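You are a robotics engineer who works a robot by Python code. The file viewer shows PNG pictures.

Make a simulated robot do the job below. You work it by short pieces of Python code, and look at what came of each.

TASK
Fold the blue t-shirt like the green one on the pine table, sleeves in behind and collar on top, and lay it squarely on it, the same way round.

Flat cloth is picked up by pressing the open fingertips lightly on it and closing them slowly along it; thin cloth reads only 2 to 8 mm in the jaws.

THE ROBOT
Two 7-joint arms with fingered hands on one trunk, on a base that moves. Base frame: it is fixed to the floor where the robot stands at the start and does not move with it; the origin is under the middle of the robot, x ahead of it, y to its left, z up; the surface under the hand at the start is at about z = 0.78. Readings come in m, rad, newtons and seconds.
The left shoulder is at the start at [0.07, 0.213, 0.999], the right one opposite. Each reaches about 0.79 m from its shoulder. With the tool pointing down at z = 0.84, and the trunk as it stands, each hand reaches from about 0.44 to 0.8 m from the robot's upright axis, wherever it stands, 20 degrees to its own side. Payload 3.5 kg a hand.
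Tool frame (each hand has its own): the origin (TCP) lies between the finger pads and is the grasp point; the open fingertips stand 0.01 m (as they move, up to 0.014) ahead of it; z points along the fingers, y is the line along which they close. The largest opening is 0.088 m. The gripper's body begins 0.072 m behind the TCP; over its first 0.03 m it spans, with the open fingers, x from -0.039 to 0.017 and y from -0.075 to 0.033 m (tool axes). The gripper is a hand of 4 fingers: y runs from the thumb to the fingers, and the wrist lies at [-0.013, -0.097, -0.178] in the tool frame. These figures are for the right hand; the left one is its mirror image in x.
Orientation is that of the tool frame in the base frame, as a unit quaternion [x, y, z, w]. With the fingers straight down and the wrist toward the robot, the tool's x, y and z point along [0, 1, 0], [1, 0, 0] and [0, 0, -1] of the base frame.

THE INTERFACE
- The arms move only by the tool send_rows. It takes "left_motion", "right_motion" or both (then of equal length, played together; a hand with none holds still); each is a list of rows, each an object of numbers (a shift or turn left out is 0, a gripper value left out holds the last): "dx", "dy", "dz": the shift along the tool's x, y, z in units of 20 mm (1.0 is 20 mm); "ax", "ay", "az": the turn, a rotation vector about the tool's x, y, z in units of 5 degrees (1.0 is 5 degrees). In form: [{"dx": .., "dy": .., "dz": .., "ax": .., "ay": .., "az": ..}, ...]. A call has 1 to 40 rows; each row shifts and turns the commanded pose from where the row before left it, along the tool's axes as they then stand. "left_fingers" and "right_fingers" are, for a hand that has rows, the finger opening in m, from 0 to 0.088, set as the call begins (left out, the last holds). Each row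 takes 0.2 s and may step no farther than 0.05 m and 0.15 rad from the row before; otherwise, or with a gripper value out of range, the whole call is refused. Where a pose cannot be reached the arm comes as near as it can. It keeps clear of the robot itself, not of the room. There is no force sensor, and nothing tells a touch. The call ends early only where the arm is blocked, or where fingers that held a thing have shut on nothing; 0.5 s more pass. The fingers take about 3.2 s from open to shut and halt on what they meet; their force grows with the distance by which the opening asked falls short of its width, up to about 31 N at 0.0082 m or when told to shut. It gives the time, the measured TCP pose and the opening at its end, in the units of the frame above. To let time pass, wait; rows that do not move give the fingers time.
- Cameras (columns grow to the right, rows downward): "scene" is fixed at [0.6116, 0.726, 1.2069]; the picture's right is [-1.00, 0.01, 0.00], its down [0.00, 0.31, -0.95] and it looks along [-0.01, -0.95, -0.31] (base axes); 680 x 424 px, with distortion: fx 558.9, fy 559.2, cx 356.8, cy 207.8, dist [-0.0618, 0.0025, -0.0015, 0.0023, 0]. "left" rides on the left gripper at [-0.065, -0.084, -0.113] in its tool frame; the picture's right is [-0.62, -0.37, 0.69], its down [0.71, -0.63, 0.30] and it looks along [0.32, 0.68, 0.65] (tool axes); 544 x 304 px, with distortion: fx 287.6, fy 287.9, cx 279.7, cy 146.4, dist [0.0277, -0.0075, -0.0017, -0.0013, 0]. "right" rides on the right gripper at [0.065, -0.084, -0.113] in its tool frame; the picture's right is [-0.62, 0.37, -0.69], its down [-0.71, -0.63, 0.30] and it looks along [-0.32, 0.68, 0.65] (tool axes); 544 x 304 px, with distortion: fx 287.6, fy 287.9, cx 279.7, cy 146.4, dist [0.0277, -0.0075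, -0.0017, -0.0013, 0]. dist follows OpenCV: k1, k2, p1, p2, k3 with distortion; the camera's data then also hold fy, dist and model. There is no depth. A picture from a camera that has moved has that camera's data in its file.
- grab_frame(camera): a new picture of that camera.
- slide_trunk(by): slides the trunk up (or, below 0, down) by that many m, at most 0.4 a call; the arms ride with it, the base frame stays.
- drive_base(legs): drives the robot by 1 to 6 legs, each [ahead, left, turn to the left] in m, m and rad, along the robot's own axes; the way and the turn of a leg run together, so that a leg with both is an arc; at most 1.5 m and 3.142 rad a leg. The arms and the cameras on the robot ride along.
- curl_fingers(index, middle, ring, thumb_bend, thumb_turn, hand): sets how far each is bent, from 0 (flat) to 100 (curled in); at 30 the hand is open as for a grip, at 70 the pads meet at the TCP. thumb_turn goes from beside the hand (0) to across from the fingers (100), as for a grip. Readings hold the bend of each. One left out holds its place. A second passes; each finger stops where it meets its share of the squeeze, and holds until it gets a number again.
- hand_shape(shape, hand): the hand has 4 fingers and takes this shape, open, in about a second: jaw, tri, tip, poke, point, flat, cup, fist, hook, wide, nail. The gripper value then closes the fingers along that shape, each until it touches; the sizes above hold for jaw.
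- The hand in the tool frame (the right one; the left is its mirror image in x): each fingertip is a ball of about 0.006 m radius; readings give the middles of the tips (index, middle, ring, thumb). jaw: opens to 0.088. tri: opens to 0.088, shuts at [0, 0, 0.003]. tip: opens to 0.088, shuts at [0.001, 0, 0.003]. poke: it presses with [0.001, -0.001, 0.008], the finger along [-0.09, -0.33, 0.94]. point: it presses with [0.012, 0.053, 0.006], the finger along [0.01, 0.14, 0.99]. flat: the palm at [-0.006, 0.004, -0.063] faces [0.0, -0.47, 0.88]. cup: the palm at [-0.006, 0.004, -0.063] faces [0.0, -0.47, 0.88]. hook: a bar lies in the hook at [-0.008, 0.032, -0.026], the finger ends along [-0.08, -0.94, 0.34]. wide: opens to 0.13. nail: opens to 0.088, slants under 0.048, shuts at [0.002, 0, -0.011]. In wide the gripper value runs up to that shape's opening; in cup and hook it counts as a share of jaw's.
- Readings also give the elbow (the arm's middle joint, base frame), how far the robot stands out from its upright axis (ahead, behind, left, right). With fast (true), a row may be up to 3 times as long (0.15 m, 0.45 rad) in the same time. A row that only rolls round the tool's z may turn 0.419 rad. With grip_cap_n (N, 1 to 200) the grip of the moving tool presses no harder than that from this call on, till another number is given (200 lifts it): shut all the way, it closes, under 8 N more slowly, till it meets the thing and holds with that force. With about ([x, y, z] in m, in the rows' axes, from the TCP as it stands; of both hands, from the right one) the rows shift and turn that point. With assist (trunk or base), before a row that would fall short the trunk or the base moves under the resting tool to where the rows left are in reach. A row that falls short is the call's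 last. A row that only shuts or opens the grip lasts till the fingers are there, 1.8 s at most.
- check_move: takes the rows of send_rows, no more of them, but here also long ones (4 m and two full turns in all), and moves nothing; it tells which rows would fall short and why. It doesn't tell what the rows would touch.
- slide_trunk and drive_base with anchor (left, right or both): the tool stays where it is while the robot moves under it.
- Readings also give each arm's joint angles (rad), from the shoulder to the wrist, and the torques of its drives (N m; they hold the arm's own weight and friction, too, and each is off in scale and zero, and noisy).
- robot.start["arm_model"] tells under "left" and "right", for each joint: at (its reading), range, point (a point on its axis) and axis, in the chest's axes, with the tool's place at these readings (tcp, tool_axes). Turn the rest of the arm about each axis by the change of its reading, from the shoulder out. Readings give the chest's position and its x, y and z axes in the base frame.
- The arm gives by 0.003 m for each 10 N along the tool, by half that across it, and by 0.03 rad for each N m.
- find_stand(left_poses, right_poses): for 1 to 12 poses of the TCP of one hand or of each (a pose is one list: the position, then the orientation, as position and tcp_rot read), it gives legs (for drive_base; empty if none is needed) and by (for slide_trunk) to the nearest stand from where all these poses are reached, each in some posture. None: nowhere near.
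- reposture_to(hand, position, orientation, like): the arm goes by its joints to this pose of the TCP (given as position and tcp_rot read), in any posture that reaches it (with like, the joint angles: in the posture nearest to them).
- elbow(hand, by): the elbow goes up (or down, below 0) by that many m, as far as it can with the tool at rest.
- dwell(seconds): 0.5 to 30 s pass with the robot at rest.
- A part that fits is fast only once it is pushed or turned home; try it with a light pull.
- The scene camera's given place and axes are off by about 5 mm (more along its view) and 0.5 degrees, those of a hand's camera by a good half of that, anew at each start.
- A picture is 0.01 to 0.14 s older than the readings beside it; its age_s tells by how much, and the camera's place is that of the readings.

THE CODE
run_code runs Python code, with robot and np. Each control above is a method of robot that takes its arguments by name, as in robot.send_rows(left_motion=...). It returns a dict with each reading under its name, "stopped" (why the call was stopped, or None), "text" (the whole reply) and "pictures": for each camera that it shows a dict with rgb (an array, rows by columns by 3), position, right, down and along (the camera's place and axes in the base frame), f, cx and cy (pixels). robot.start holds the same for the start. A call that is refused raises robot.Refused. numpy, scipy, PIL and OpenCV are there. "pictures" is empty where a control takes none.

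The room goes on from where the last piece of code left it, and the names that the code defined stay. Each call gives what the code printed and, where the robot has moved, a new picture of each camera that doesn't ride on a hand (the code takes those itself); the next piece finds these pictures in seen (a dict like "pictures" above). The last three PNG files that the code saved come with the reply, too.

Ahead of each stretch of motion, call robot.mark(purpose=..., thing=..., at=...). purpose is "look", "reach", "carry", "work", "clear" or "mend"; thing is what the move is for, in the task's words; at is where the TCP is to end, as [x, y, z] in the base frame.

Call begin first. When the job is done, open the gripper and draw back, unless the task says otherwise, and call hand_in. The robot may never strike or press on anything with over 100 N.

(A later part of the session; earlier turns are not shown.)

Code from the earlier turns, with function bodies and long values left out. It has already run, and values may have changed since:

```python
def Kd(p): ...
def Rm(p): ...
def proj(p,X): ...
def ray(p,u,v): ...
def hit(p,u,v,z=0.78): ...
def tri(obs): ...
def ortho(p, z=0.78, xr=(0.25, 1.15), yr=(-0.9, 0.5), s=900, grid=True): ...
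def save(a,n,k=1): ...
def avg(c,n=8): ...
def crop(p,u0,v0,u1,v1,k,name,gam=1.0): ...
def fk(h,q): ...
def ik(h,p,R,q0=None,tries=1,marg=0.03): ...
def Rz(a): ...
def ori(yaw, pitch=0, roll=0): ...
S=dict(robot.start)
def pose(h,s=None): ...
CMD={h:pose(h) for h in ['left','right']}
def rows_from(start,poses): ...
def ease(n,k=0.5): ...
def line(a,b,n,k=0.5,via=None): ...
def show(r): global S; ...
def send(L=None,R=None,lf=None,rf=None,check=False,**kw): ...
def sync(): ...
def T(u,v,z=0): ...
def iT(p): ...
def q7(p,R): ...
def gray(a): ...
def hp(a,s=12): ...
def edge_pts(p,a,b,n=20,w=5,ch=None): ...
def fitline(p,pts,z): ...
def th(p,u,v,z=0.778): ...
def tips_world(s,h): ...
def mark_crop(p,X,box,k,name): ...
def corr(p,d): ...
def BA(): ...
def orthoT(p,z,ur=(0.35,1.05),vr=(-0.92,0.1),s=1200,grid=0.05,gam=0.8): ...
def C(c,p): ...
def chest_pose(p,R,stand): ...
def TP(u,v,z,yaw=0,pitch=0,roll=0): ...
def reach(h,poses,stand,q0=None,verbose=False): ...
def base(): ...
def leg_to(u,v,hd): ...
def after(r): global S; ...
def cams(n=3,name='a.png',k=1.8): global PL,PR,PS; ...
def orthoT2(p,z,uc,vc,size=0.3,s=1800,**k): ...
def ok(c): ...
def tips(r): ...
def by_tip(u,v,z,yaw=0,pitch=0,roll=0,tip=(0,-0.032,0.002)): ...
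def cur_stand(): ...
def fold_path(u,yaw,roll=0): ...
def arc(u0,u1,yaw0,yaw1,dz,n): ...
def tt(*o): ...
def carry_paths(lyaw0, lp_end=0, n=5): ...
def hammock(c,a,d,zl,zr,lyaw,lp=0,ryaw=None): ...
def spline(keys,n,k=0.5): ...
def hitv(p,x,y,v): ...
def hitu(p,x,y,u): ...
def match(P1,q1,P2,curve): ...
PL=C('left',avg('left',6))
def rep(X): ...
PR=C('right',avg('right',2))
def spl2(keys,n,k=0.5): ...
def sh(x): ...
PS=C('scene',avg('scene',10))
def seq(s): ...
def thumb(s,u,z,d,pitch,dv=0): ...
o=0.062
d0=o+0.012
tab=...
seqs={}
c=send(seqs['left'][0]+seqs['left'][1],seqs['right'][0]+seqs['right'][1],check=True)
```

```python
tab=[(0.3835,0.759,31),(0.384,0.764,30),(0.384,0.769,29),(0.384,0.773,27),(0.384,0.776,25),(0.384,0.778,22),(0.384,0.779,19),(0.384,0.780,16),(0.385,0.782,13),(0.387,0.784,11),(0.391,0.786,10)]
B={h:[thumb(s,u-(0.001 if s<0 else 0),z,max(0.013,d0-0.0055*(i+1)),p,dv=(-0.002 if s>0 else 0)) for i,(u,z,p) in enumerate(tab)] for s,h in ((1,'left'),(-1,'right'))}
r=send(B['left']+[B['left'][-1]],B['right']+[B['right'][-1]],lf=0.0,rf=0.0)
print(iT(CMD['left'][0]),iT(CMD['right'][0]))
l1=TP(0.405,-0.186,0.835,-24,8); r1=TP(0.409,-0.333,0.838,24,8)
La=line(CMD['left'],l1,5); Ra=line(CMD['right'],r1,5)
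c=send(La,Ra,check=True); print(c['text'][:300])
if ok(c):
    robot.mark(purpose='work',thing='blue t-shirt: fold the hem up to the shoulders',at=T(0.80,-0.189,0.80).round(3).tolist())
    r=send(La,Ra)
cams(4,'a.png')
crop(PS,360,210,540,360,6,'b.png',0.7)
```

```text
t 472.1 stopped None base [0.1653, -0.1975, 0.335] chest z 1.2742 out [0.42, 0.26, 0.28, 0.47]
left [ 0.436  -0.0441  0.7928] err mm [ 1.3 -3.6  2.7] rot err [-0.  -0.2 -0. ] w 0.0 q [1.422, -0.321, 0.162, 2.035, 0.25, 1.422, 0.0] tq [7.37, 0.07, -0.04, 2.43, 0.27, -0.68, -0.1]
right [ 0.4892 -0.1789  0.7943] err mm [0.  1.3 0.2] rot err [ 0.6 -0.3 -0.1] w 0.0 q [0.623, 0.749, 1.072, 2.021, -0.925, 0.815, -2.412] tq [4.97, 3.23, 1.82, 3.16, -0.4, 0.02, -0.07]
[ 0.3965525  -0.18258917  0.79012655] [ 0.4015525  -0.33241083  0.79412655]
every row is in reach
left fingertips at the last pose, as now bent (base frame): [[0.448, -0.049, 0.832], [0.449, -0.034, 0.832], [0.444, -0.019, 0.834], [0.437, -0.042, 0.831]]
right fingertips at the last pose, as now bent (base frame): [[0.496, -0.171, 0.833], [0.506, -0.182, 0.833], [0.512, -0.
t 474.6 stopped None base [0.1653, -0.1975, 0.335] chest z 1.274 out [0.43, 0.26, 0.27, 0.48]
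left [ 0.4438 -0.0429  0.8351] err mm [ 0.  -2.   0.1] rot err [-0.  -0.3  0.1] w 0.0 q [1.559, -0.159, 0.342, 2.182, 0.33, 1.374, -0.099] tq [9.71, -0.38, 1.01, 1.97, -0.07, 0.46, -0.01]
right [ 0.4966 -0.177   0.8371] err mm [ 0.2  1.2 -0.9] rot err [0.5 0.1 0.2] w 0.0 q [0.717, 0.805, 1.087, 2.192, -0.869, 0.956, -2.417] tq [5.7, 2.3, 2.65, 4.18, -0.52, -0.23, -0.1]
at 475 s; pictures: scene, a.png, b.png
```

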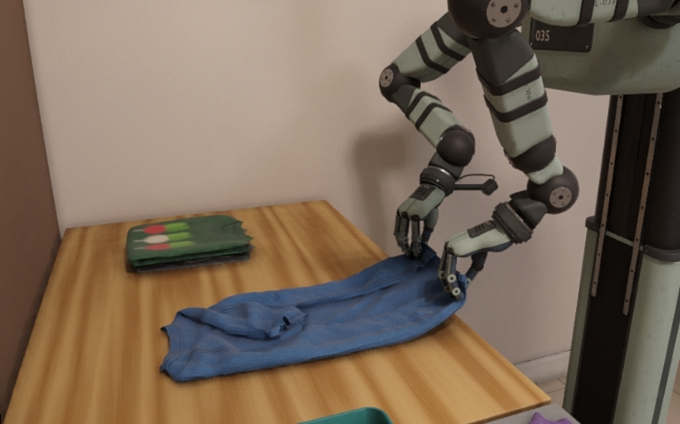

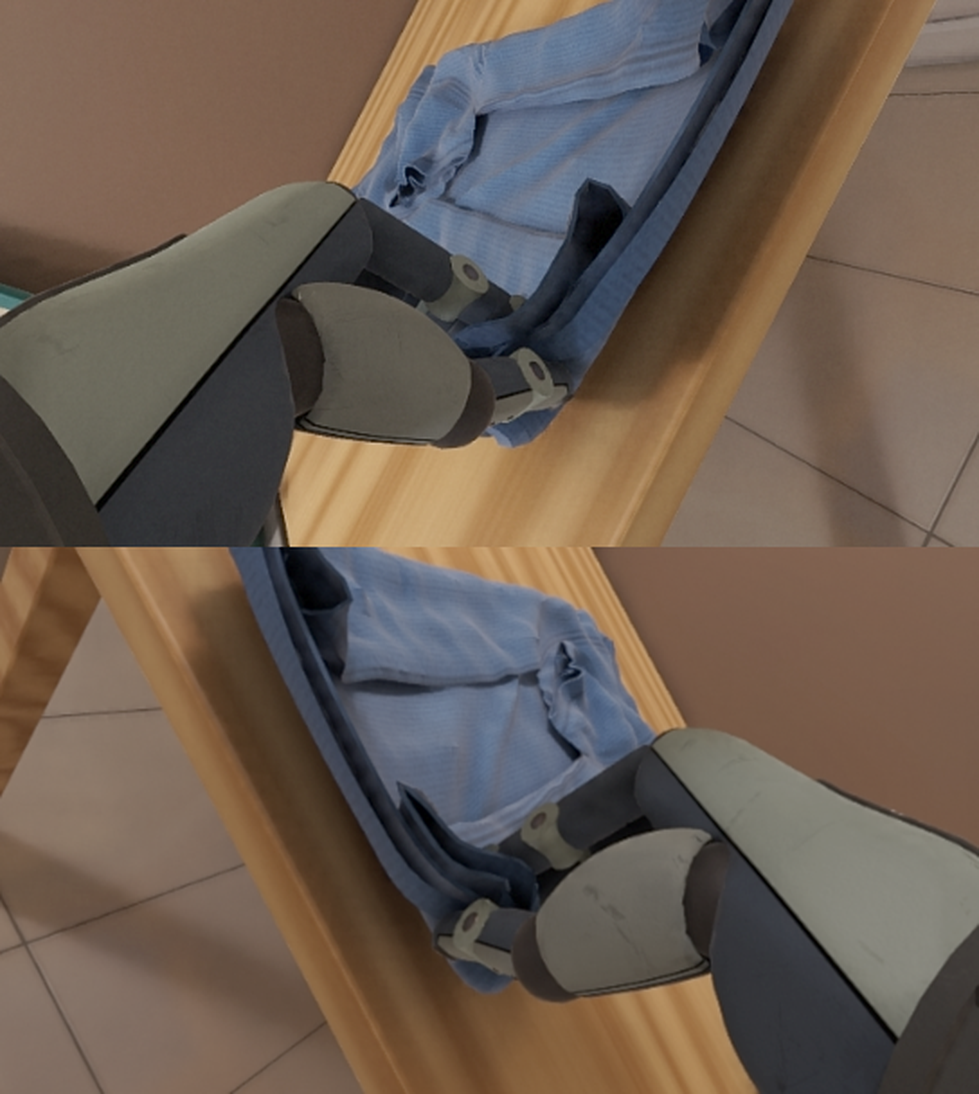

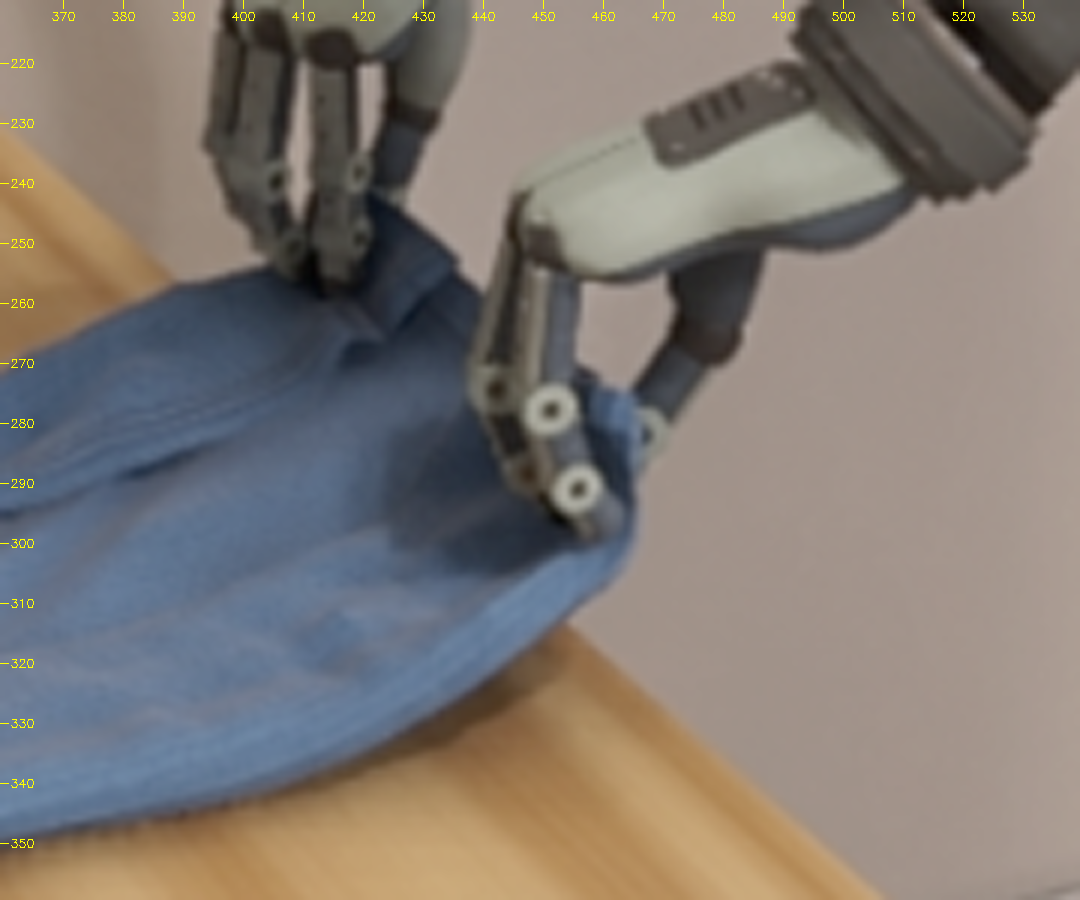

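```python
l2=TP(0.525,-0.187,0.93,-20,8); r2=TP(0.529,-0.335,0.933,20,8)
La=line(CMD['left'],l2,10,0.5,via=T(0.46,-0.186,0.893)); Ra=line(CMD['right'],r2,10,0.5,via=T(0.464,-0.334,0.896))
c=send(La,Ra,check=True); print(c['text'][:300])
if ok(c):
    r=send(La,Ra)
    lg=leg_to(0.232,-0.2412,-0.2); print(lg)
    r=robot.drive_base(legs=[lg]); after(r); print(r['text'][:300])
    for h in CMD: print(iT(CMD[h][0]).round(4))
    cams(4,'a.png')
    crop(PS,140,130,420,400,4,'b.png',0.7)
```

```text
every row is in reach
left fingertips at the last pose, as now bent (base frame): [[0.563, -0.01, 0.927], [0.562, 0.004, 0.927], [0.556, 0.019, 0.929], [0.551, -0.005, 0.927]]
right fingertips at the last pose, as now bent (base frame): [[0.608, -0.133, 0.929], [0.619, -0.144, 0.928], [0.624, -0.158
t 476.9 stopped None base [0.1653, -0.1975, 0.335] chest z 1.2741 out [0.48, 0.26, 0.27, 0.48]
left [ 0.5573 -0.0034  0.9309] err mm [-0.  -1.4  0.9] rot err [ 0.1 -0.  -0.1] w 0.0 q [1.993, -0.002, 0.44, 2.168, 0.281, 0.909, -0.171] tq [11.58, 0.49, 2.0, -0.37, 0.12, 0.5, -0.03]
right [ 0.61   -0.1397  0.933 ] err mm [-0.2  0.6  0. ] rot err [0.3 0.1 0.2] w 0.0 q [1.038, 0.834, 1.646, 2.185, 0.66, 0.998, -1.21] tq [10.31, 2.23, 5.07, 2.4, -0.67, 0.32, -0.13]
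[0.14168625515460684, 0.0004946026013175819, 0.00010321638291121982]
t 479.3 stopped None base [0.3047, -0.1522, 0.339] chest z 1.2744 out [0.48, 0.26, 0.27, 0.48]
left [0.6926 0.0438 0.9303] err mm [0. 0. 0.] rot err [0. 0. 0.] w 0.0 q [1.993, -0.003, 0.44, 2.169, 0.283, 0.911, -0.169] tq [12.41, 0.8, 1.85, -0.28, 0.11, 0.52, -0.02]
right [ 0.7454 -0.0921  0.9325] err mm [0. 0. 0.] rot err [0. 0. 0.] w 0.0 q [1.038, 0.833, 1.646, 2.185, 0.658, 1.0, -1.211] tq [9.9, 2.24, 5.35, 2.63, -0.55, 0.4, -0.01]
base in table frame [ 0.237 -0.245  0.   ] 0.02326925493490961
time_s: 479.3
left_position: [0.6926, 0.0438, 0.9303]
left_tcp_rot: [0.711, 0.7, 0.05, 0.048]
left_width: 0.0
left_shape: jaw
left_bend: [67.0, 70.0, 72.0, 70.0, 100.0]
left_fingertips: [[-0.0057, 0.0055, 0.004], [0.0082, 0.0043, 0.0039], [0.0226, -0.0021, 0.0003], [-0.0015, -0.0075, 0.0032]]
left_j
[ 0.6678 -0.1887  0.9303]
[ 0.6725 -0.3345  0.9325]
at 479 s; pictures: scene, a.png, b.png
```

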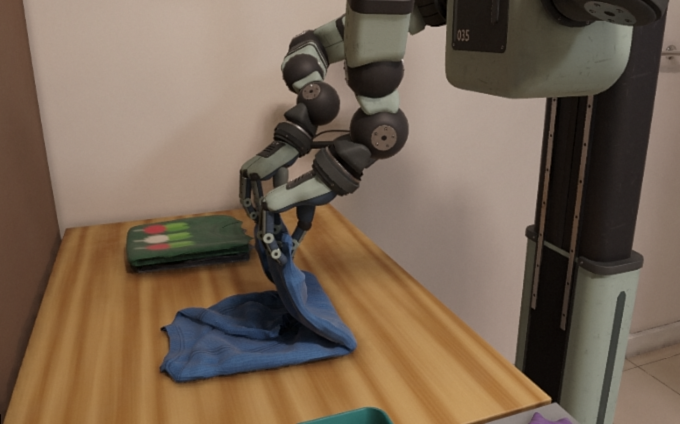

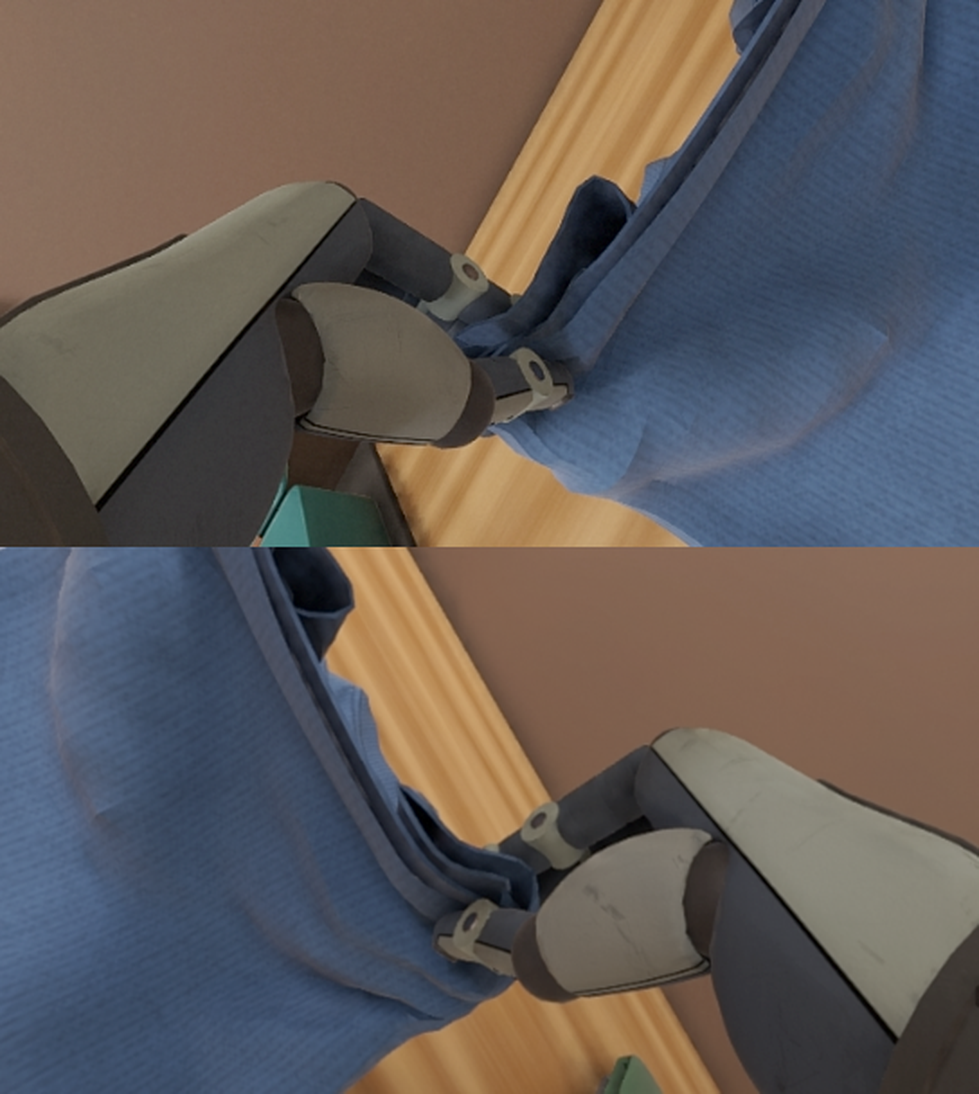

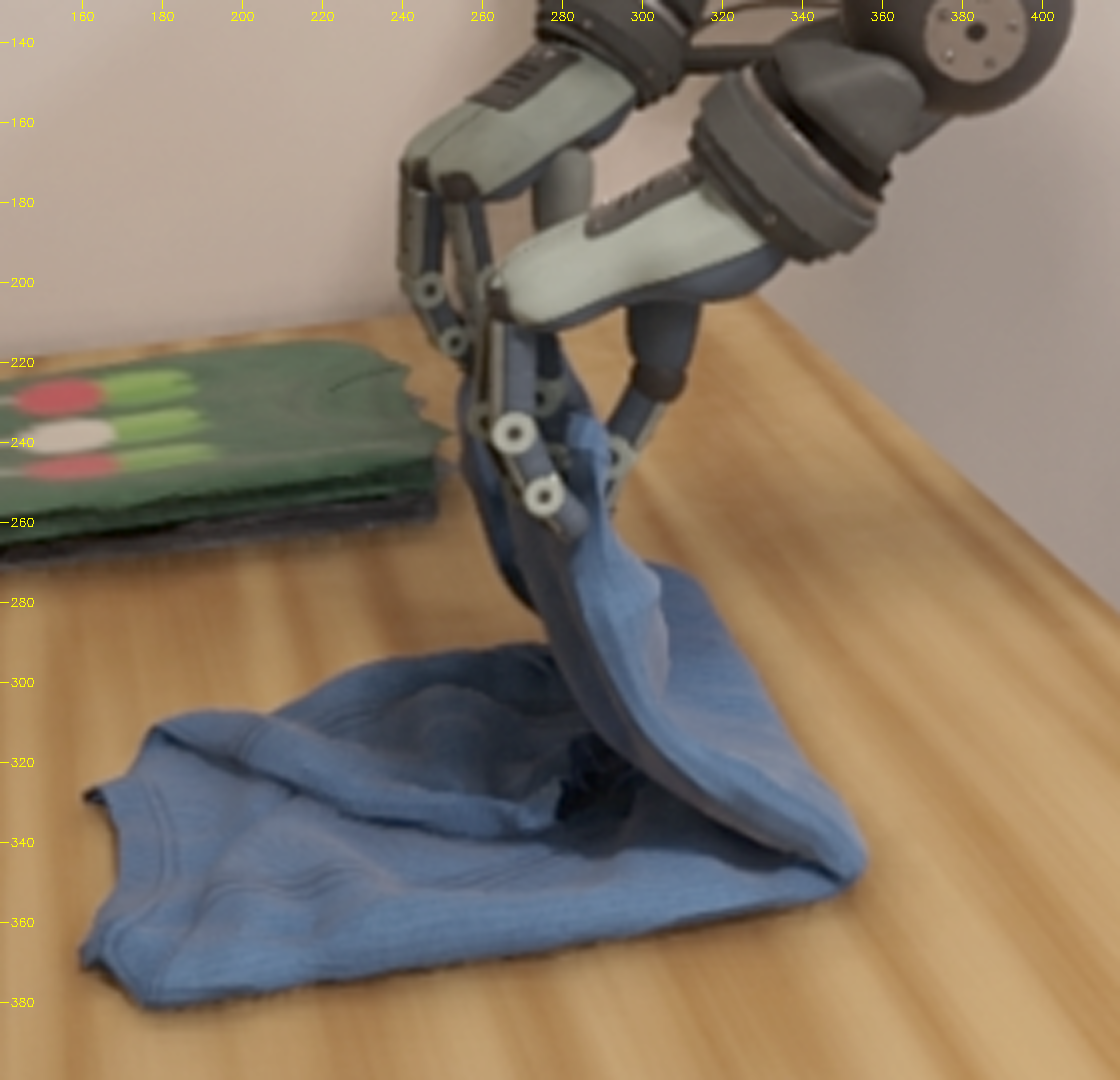

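```python
for nm,q,z in [('collar L',(160,369),0.783),('corner L',(176,381),0.782),('collar R',(160,329),0.785),('corner R',(177,314),0.785),('fold L',(356,345),0.789),('neck',(169,345),0.783),('L side mid',(280,366),0.783)]:
    print(nm,iT(hit(PS,*q,z)).round(4))
print('R collar in left cam',iT(hit(PL,358,93,0.785)).round(4),tt((PL,358,93),(PS,160,329)))
print('L collar in right cam',iT(hit(PR,203,79,0.785)).round(4),tt((PR,203,79),(PS,160,369)))
for q in [(125,231),(128,265),(251,238),(241,222)]: print('green',q,iT(hit(PS,*q,0.81)).round(4))
```

```text
collar L [ 0.8445 -0.1972  0.783 ]
corner L [ 0.8259 -0.1642  0.782 ]
collar R [ 0.8408 -0.3024  0.785 ]
corner R [ 0.8139 -0.342   0.785 ]
fold L [ 0.5828 -0.1576  0.789 ]
neck [ 0.8302 -0.2551  0.783 ]
L side mid [ 0.6925 -0.152   0.783 ]
R collar in left cam [ 0.8333 -0.3076  0.785 ] (array([ 0.8405, -0.3103,  0.7798]), array([0.001, 0.001]))
L collar in right cam [ 0.8501 -0.1984  0.785 ] (array([ 0.8464, -0.1981,  0.7848]), array([0.0027, 0.0027]))
green (125, 231) [ 0.8969 -0.6994  0.81  ]
green (128, 265) [ 0.887  -0.5093  0.81  ]
green (251, 238) [ 0.6548 -0.5701  0.81  ]
green (241, 222) [ 0.6581 -0.6744  0.81  ]
at 479 s; pictures: none, as the robot has not moved
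```

```python
l3=TP(0.785,-0.186,0.798,-17,0); r3=TP(0.787,-0.332,0.801,17,0)
La=line(CMD['left'],l3,11,0.6,via=T(0.755,-0.187,0.872)); Ra=line(CMD['right'],r3,11,0.6,via=T(0.758,-0.333,0.875))
c=send(La,Ra,check=True); print(c['text'][:300])
if ok(c):
    r=send(La,Ra); tips(r)
    cams(4,'a.png')
    crop(PS,130,250,370,400,5,'b.png',0.7)
    save(np.hstack([orthoT(PL,0.785,(0.68,0.90),(-0.40,-0.12),1800),orthoT(PR,0.785,(0.68,0.90),(-0.40,-0.12),1800)]),'c.png')
```

```text
every row is in reach
left fingertips at the last pose, as now bent (base frame): [[0.807, 0.079, 0.795], [0.806, 0.093, 0.795], [0.799, 0.108, 0.798], [0.795, 0.083, 0.796]]
right fingertips at the last pose, as now bent (base frame): [[0.851, -0.046, 0.797], [0.861, -0.057, 0.796], [0.866, -0.071,
t 482.0 stopped None base [0.3047, -0.1522, 0.339] chest z 1.2747 out [0.6, 0.26, 0.27, 0.39]
left [0.8018 0.0844 0.7987] err mm [-0.4 -0.9  0.7] rot err [-0.3 -0.3  0.2] w 0.0 q [1.56, -0.07, 0.318, 1.314, 0.126, 0.393, -0.319] tq [14.18, 0.16, 1.17, -1.96, 0.16, 0.38, -0.08]
right [ 0.8517 -0.0513  0.8025] err mm [-0.9  0.4  1.5] rot err [ 0.3 -0.   0. ] w 0.0 q [0.993, 0.482, 1.562, 1.328, 0.431, 0.607, -1.478] tq [12.22, 1.54, 4.45, 1.69, -0.47, 0.25, -0.08]
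left tips z tool [0.004, 0.0039, 0.0003, 0.0038] y [0.0055, 0.0043, -0.0021, -0.0071] bend [67.0, 70.0, 72.0, 70.0, 100.0]
right tips z tool [0.004, 0.0054, 0.0006, 0.0027] y [0.0019, 0.0028, -0.0014, -0.0086] bend [70.0, 70.0, 72.0, 69.0, 100.0]
at 484 s; pictures: scene, a.png, b.png, c.png
```

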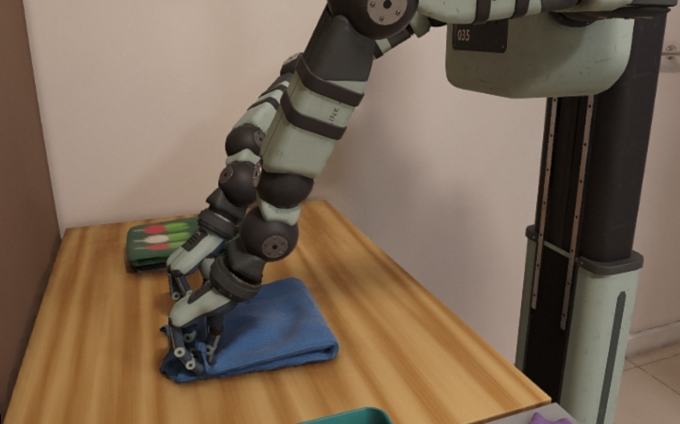

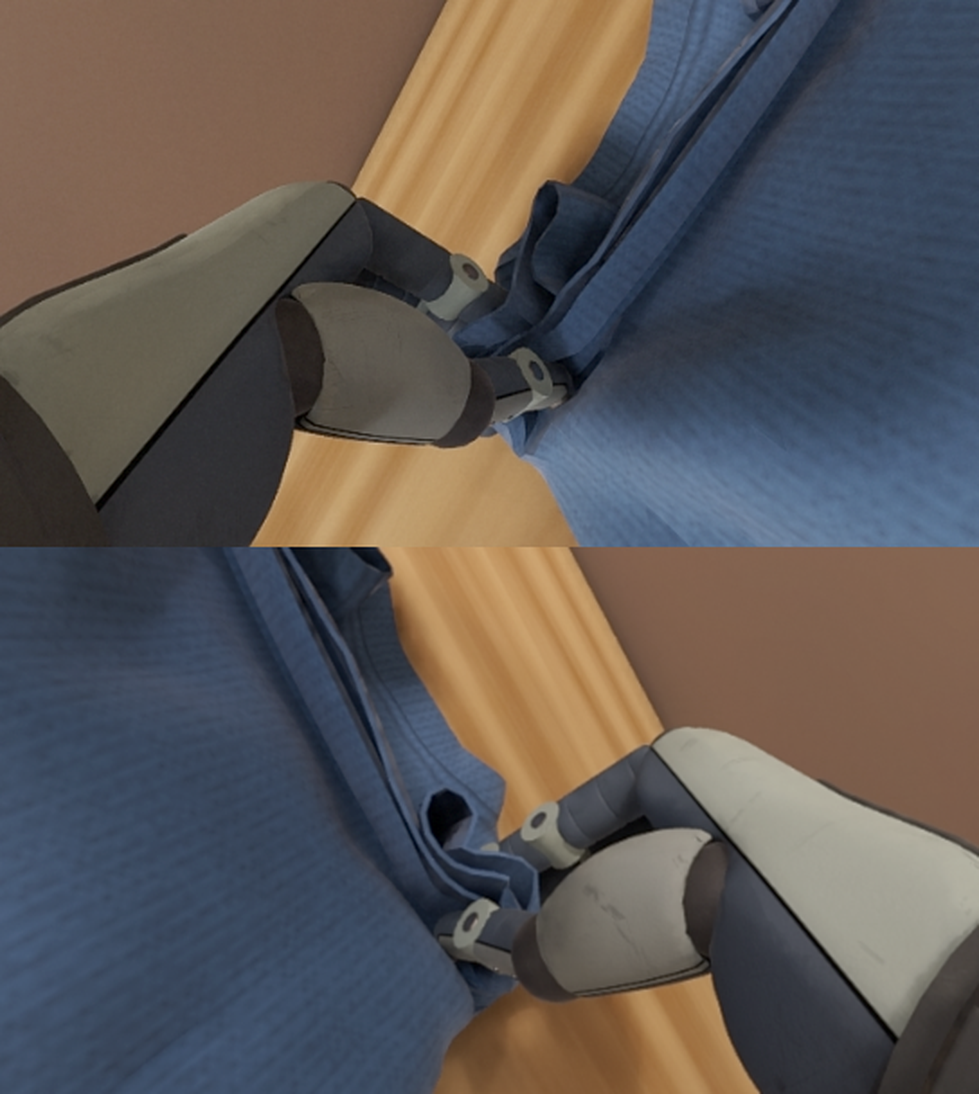

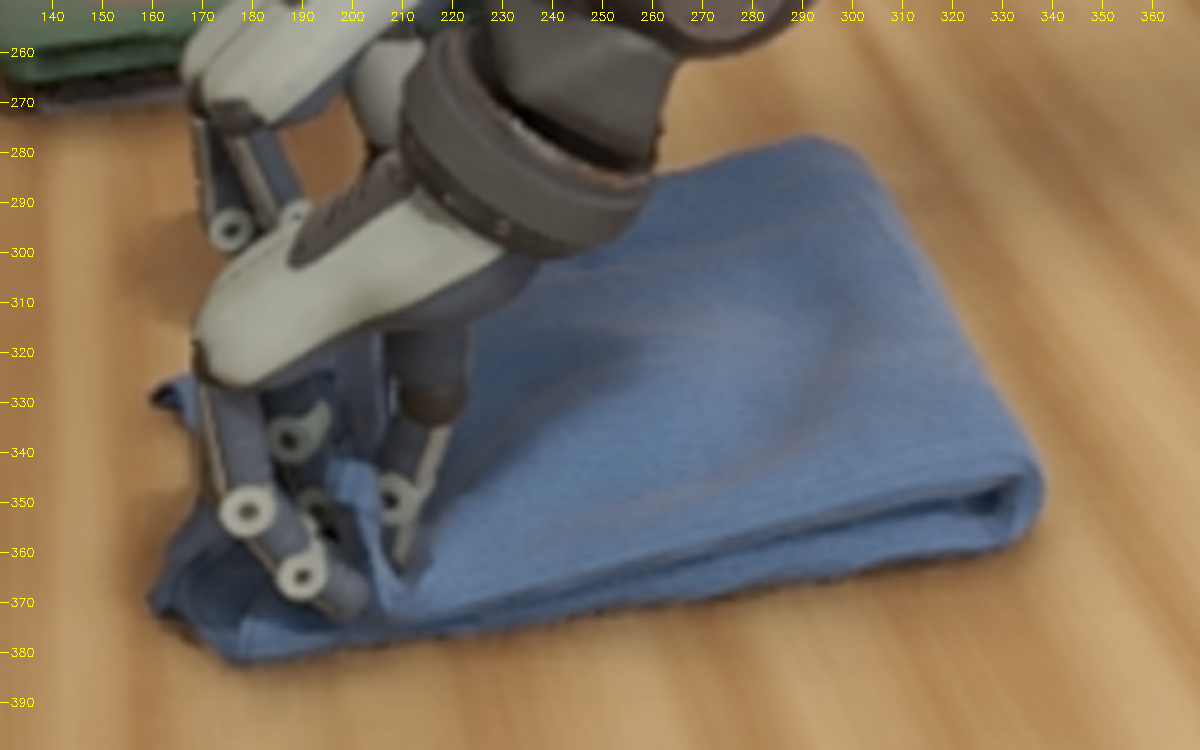

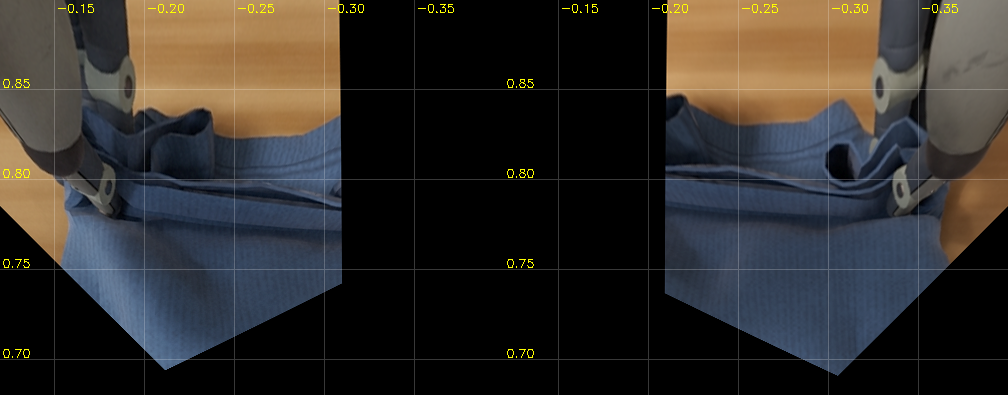

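```python
r=robot.grab_frame(camera='scene')
print(r['time_s'],r['left_position'],r['right_position'],r['left_width'],r['right_width'],r['robot x, y, heading'],r['chest position'])
for h in CMD: print(h,iT(CMD[h][0]).round(4),[iT(t).round(4).tolist() for t in tips_world(S,h)])
cams(4,'a.png')
for nm,q,z in [('collar L',(160,369),0.783),('corner L',(176,381),0.782),('collar R',(160,329),0.785),('fold L',(338,348),0.792),('fold R',(300,281),0.797),('fold mid',(320,312),0.795)]:
    print(nm,iT(hit(PS,*q,z)).round(4))
# height of the left tail
X=T(0.787,-0.170,0.80)
for z in (0.79,0.80,0.81,0.82,0.83): print(z,proj(PS,T(0.787,-0.170,z)[None]).round(1))
crop(PS,150,320,240,395,10,'b.png',0.7)
```

```text
Traceback (most recent call last):
  File "code179", line 2, in <module>
    print(r['time_s'],r['left_position'],r['right_position'],r['left_width'],r['right_width'],r['robot x, y, heading'],r['chest position'])
          ~^^^^^^^^^^
KeyError: 'time_s'
at 484 s; pictures: none, as the robot has not moved
```

```python
print(S['time_s'],S['left_position'],S['right_position'],S['left_width'],S['right_width'],S['robot x, y, heading'],S['chest position'])
for h in CMD: print(h,iT(CMD[h][0]).round(4),[iT(t).round(4).tolist() for t in tips_world(S,h)])
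cams(4,'a.png')
print(np.round(PL['position'],4),np.round(PR['position'],4))
for nm,q,z in [('collar L',(160,369),0.783),('corner L',(176,381),0.782),('collar R',(160,329),0.785),('fold L',(338,348),0.792),('fold R',(300,281),0.797),('fold mid',(320,312),0.795)]:
    print(nm,iT(hit(PS,*q,z)).round(4))
for z in (0.79,0.80,0.81,0.82,0.83): print(z,proj(PS,T(0.787,-0.170,z)[None]).round(1))
crop(PS,150,320,240,395,10,'b.png',0.7)
```

```text
482.0 [0.8018, 0.0844, 0.7987] [0.8517, -0.0513, 0.8025] 0.0 0.0 [0.3047, -0.1522, 0.339] [0.3058, -0.1507, 1.2747]
left [ 0.785 -0.186  0.798] [[0.7879, -0.1938, 0.7948], [0.7908, -0.1801, 0.7948], [0.7888, -0.1645, 0.7983], [0.7776, -0.1844, 0.7949]]
right [ 0.787 -0.332  0.801] [[0.7863, -0.3249, 0.7985], [0.7918, -0.3395, 0.7971], [0.7919, -0.3544, 0.8018], [0.7776, -0.3323, 0.7998]]
[0.7236 0.0182 0.9118] [ 0.7476 -0.0505  0.9132]
collar L [ 0.8445 -0.1972  0.783 ]
corner L [ 0.8259 -0.1642  0.782 ]
collar R [ 0.8408 -0.3024  0.785 ]
fold L [ 0.6103 -0.1543  0.792 ]
fold R [ 0.6069 -0.3697  0.797 ]
fold mid [ 0.6054 -0.2559  0.795 ]
0.79 [[205.8 367.6]]
0.8 [[205.1 361. ]]
0.81 [[204.4 354.3]]
0.82 [[203.7 347.6]]
0.83 [[202.9 340.8]]
at 484 s; pictures: a.png, b.png
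```

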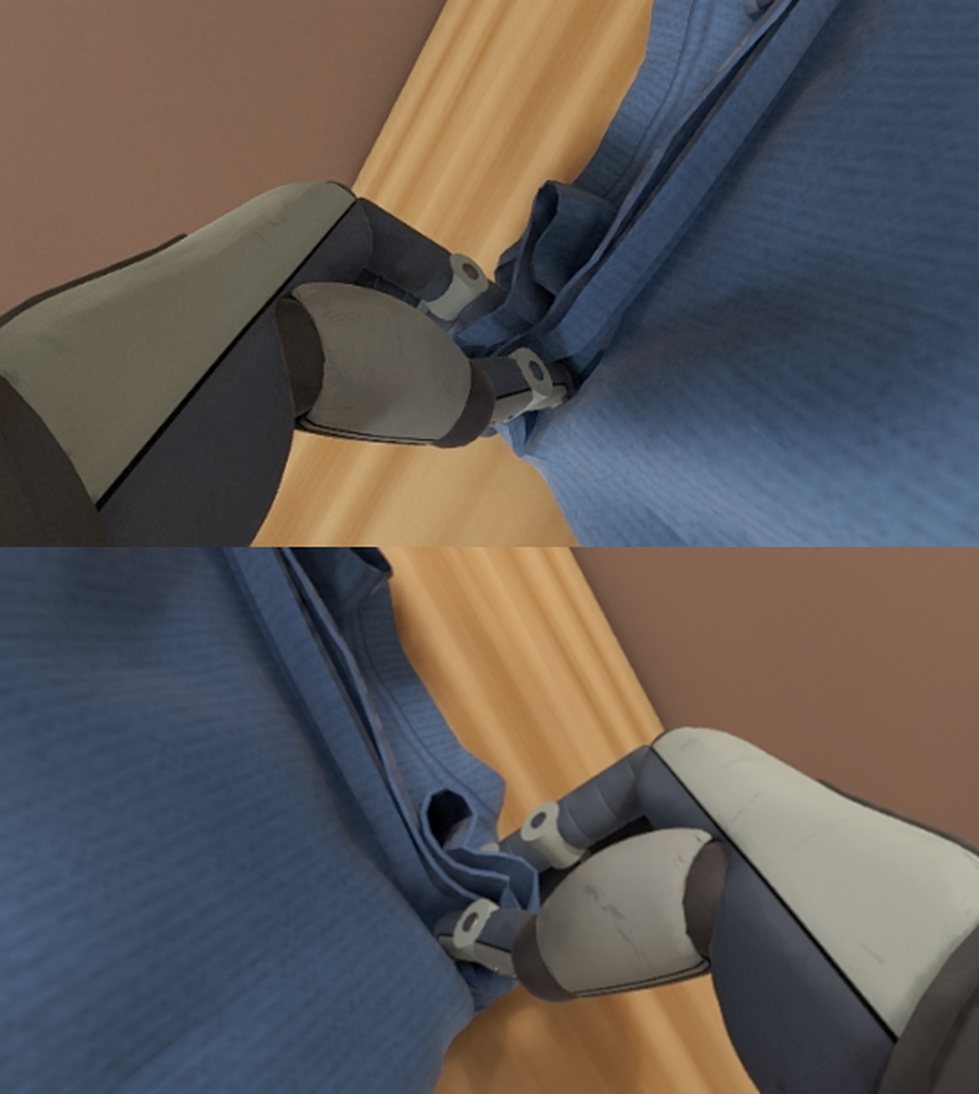

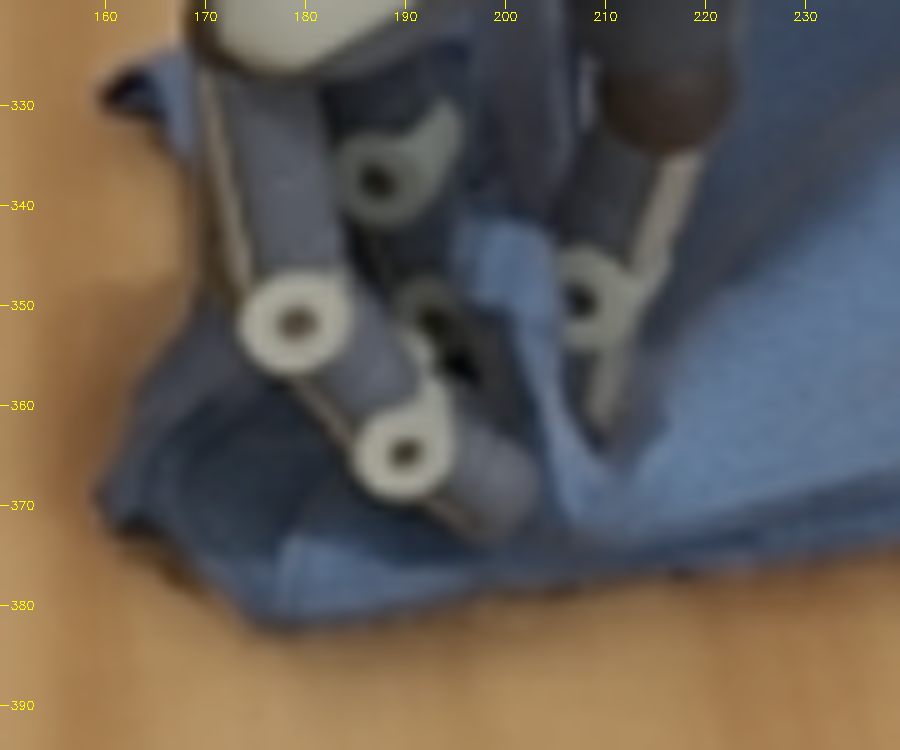

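```python
def thumb2(s,u,z,d,pitch,yaw=17):
    v=-0.1844 if s>0 else -0.3323
    return by_tip(u,v,z,-yaw*s,pitch,0,tip=(0,-d/2,0.003))
o=0.056; d1=o+0.012
O={}
for s,h,z in ((1,'left',0.7945),(-1,'right',0.7992)):
    pit=[2,4,5,5,5,4,3,1,-1,-3,-5,-6]
    O[h]=[thumb2(s,0.7778,z,min(d1,0.013+0.0055*(i+1)),p) for i,p in enumerate(pit)]
c=send(O['left'],O['right'],check=True); print(c['text'][:300])
if ok(c):
    robot.mark(purpose='reach',thing='blue t-shirt: hem and shoulders together',at=O['left'][-1][0].round(3).tolist())
    r=send(O['left'],O['right'],lf=o,rf=o); tips(r)
    for h in CMD: print(h,[iT(t).round(4).tolist() for t in tips_world(S,h)])
    cams(4,'a.png')
    crop(PS,130,290,250,400,8,'b.png',0.7)
    save(np.hstack([orthoT(PL,0.785,(0.68,0.90),(-0.40,-0.12),1800),orthoT(PR,0.785,(0.68,0.90),(-0.40,-0.12),1800)]),'c.png')
```

```text
every row is in reach
left fingertips at the last pose, as now bent (base frame): [[0.834, 0.079, 0.79], [0.832, 0.093, 0.79], [0.826, 0.108, 0.794], [0.822, 0.085, 0.792]]
right fingertips at the last pose, as now bent (base frame): [[0.869, -0.029, 0.795], [0.879, -0.041, 0.794], [0.885, -0.054, 0
t 487.1 stopped None base [0.3047, -0.1522, 0.339] chest z 1.2746 out [0.65, 0.26, 0.27, 0.35]
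left [0.829  0.0857 0.794 ] err mm [ 0.  -0.2  0.1] rot err [ 0.1 -0.3  0. ] w 0.0544 q [1.501, -0.12, 0.323, 1.066, 0.183, 0.115, -0.319] tq [15.29, -0.65, 1.29, -2.79, -0.26, 0.32, -0.08]
right [ 0.8718 -0.0347  0.7991] err mm [0.3 0.1 0.5] rot err [ 0.2 -0.2  0. ] w 0.0573 q [1.054, 0.328, 1.588, 1.065, 0.602, 0.483, -1.447] tq [14.44, -0.48, 4.74, 1.71, -0.75, 0.07, -0.05]
left tips z tool [0.0027, 0.0031, 0.0014, 0.0025] y [0.0339, 0.0342, 0.034, -0.0349] bend [45.0, 45.0, 44.0, 46.0, 99.0]
right tips z tool [0.0031, 0.0028, -0.0005, 0.0026] y [0.0338, 0.0335, 0.0348, -0.0349] bend [45.0, 45.0, 44.0, 43.0, 99.0]
left [[0.8409, -0.2094, 0.788], [0.8451, -0.1965, 0.7876], [0.8493, -0.1824, 0.7893], [0.7769, -0.1845, 0.795]]
right [[0.8411, -0.3074, 0.7927], [0.8451, -0.3216, 0.793], [0.8508, -0.3347, 0.7961], [0.7774, -0.3327, 0.8]]
at 487 s; pictures: scene, a.png, b.png, c.png
```

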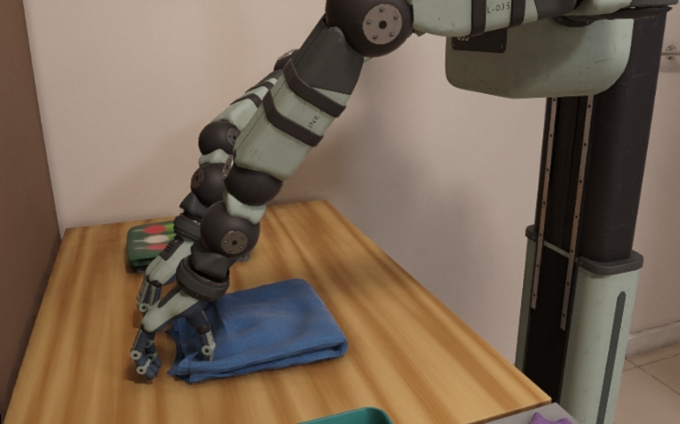

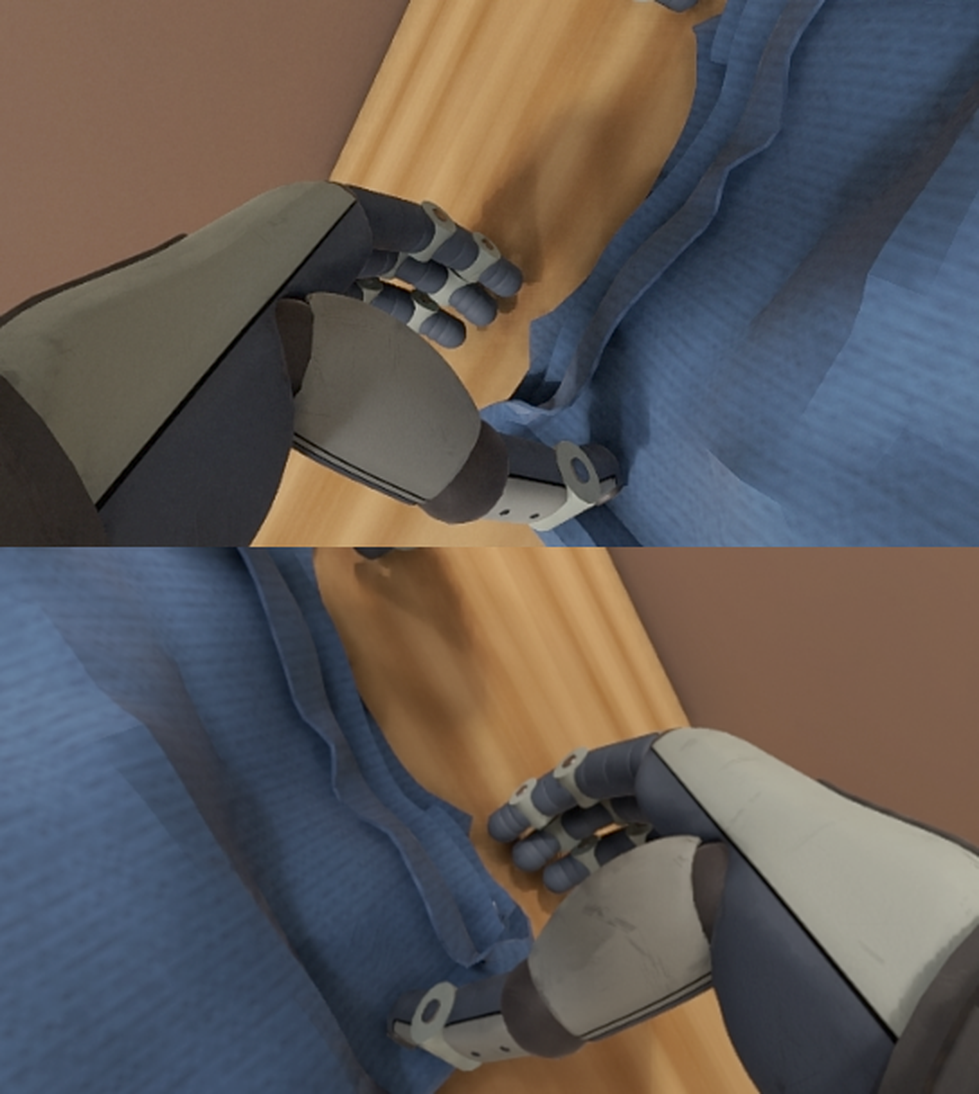

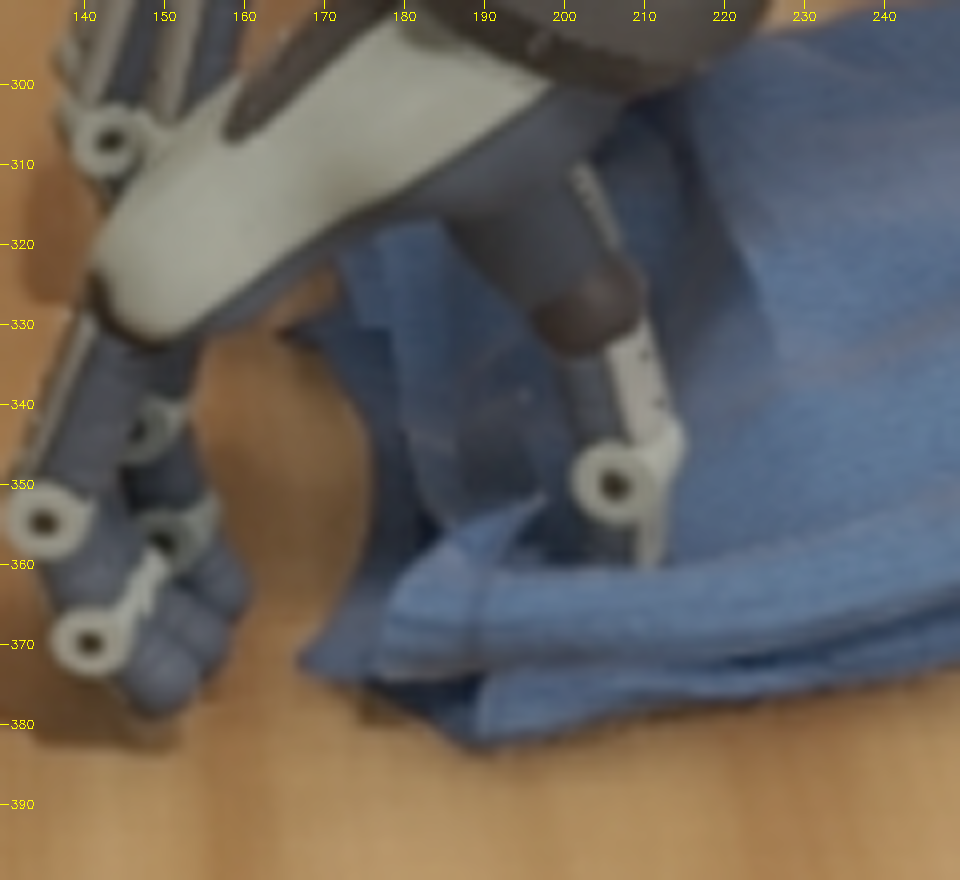

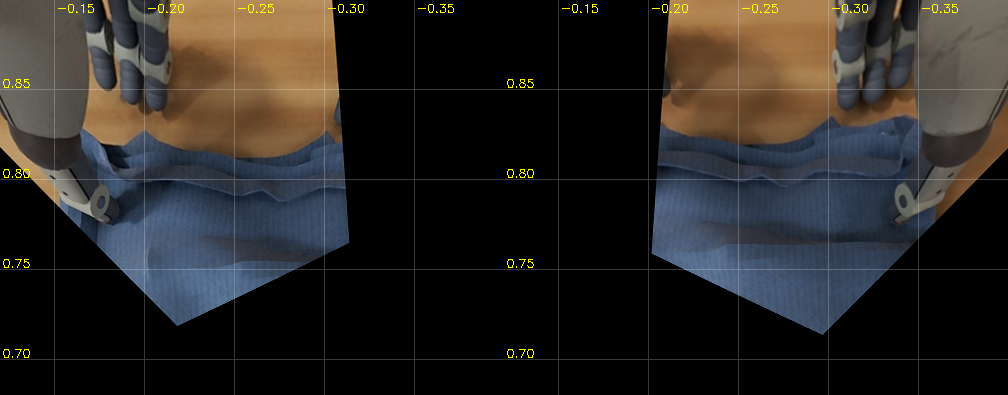

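```python
crop(PL,230,0,480,304,3.5,'a.png',0.6); crop(PR,110,0,340,304,3.5,'b.png',0.6)
for nm,q,z in [('collar L',(167,372),0.783),('corner L',(189,383),0.782),('collar R',(164,331),0.785),('hem L',(177,372),0.795),('fold L',(348,346),0.792),('fold R',(307,282),0.797)]:
    print(nm,iT(hit(PS,*q,z)).round(4))
crop(PS,130,260,370,400,5,'c.png',0.7)
```

```text
collar L [ 0.836  -0.1871  0.783 ]
corner L [ 0.8104 -0.1544  0.782 ]
collar R [ 0.8354 -0.2944  0.785 ]
hem L [ 0.8233 -0.1641  0.795 ]
fold L [ 0.5957 -0.1544  0.792 ]
fold R [ 0.5967 -0.3618  0.797 ]
at 487 s; pictures: a.png, b.png, c.png
```

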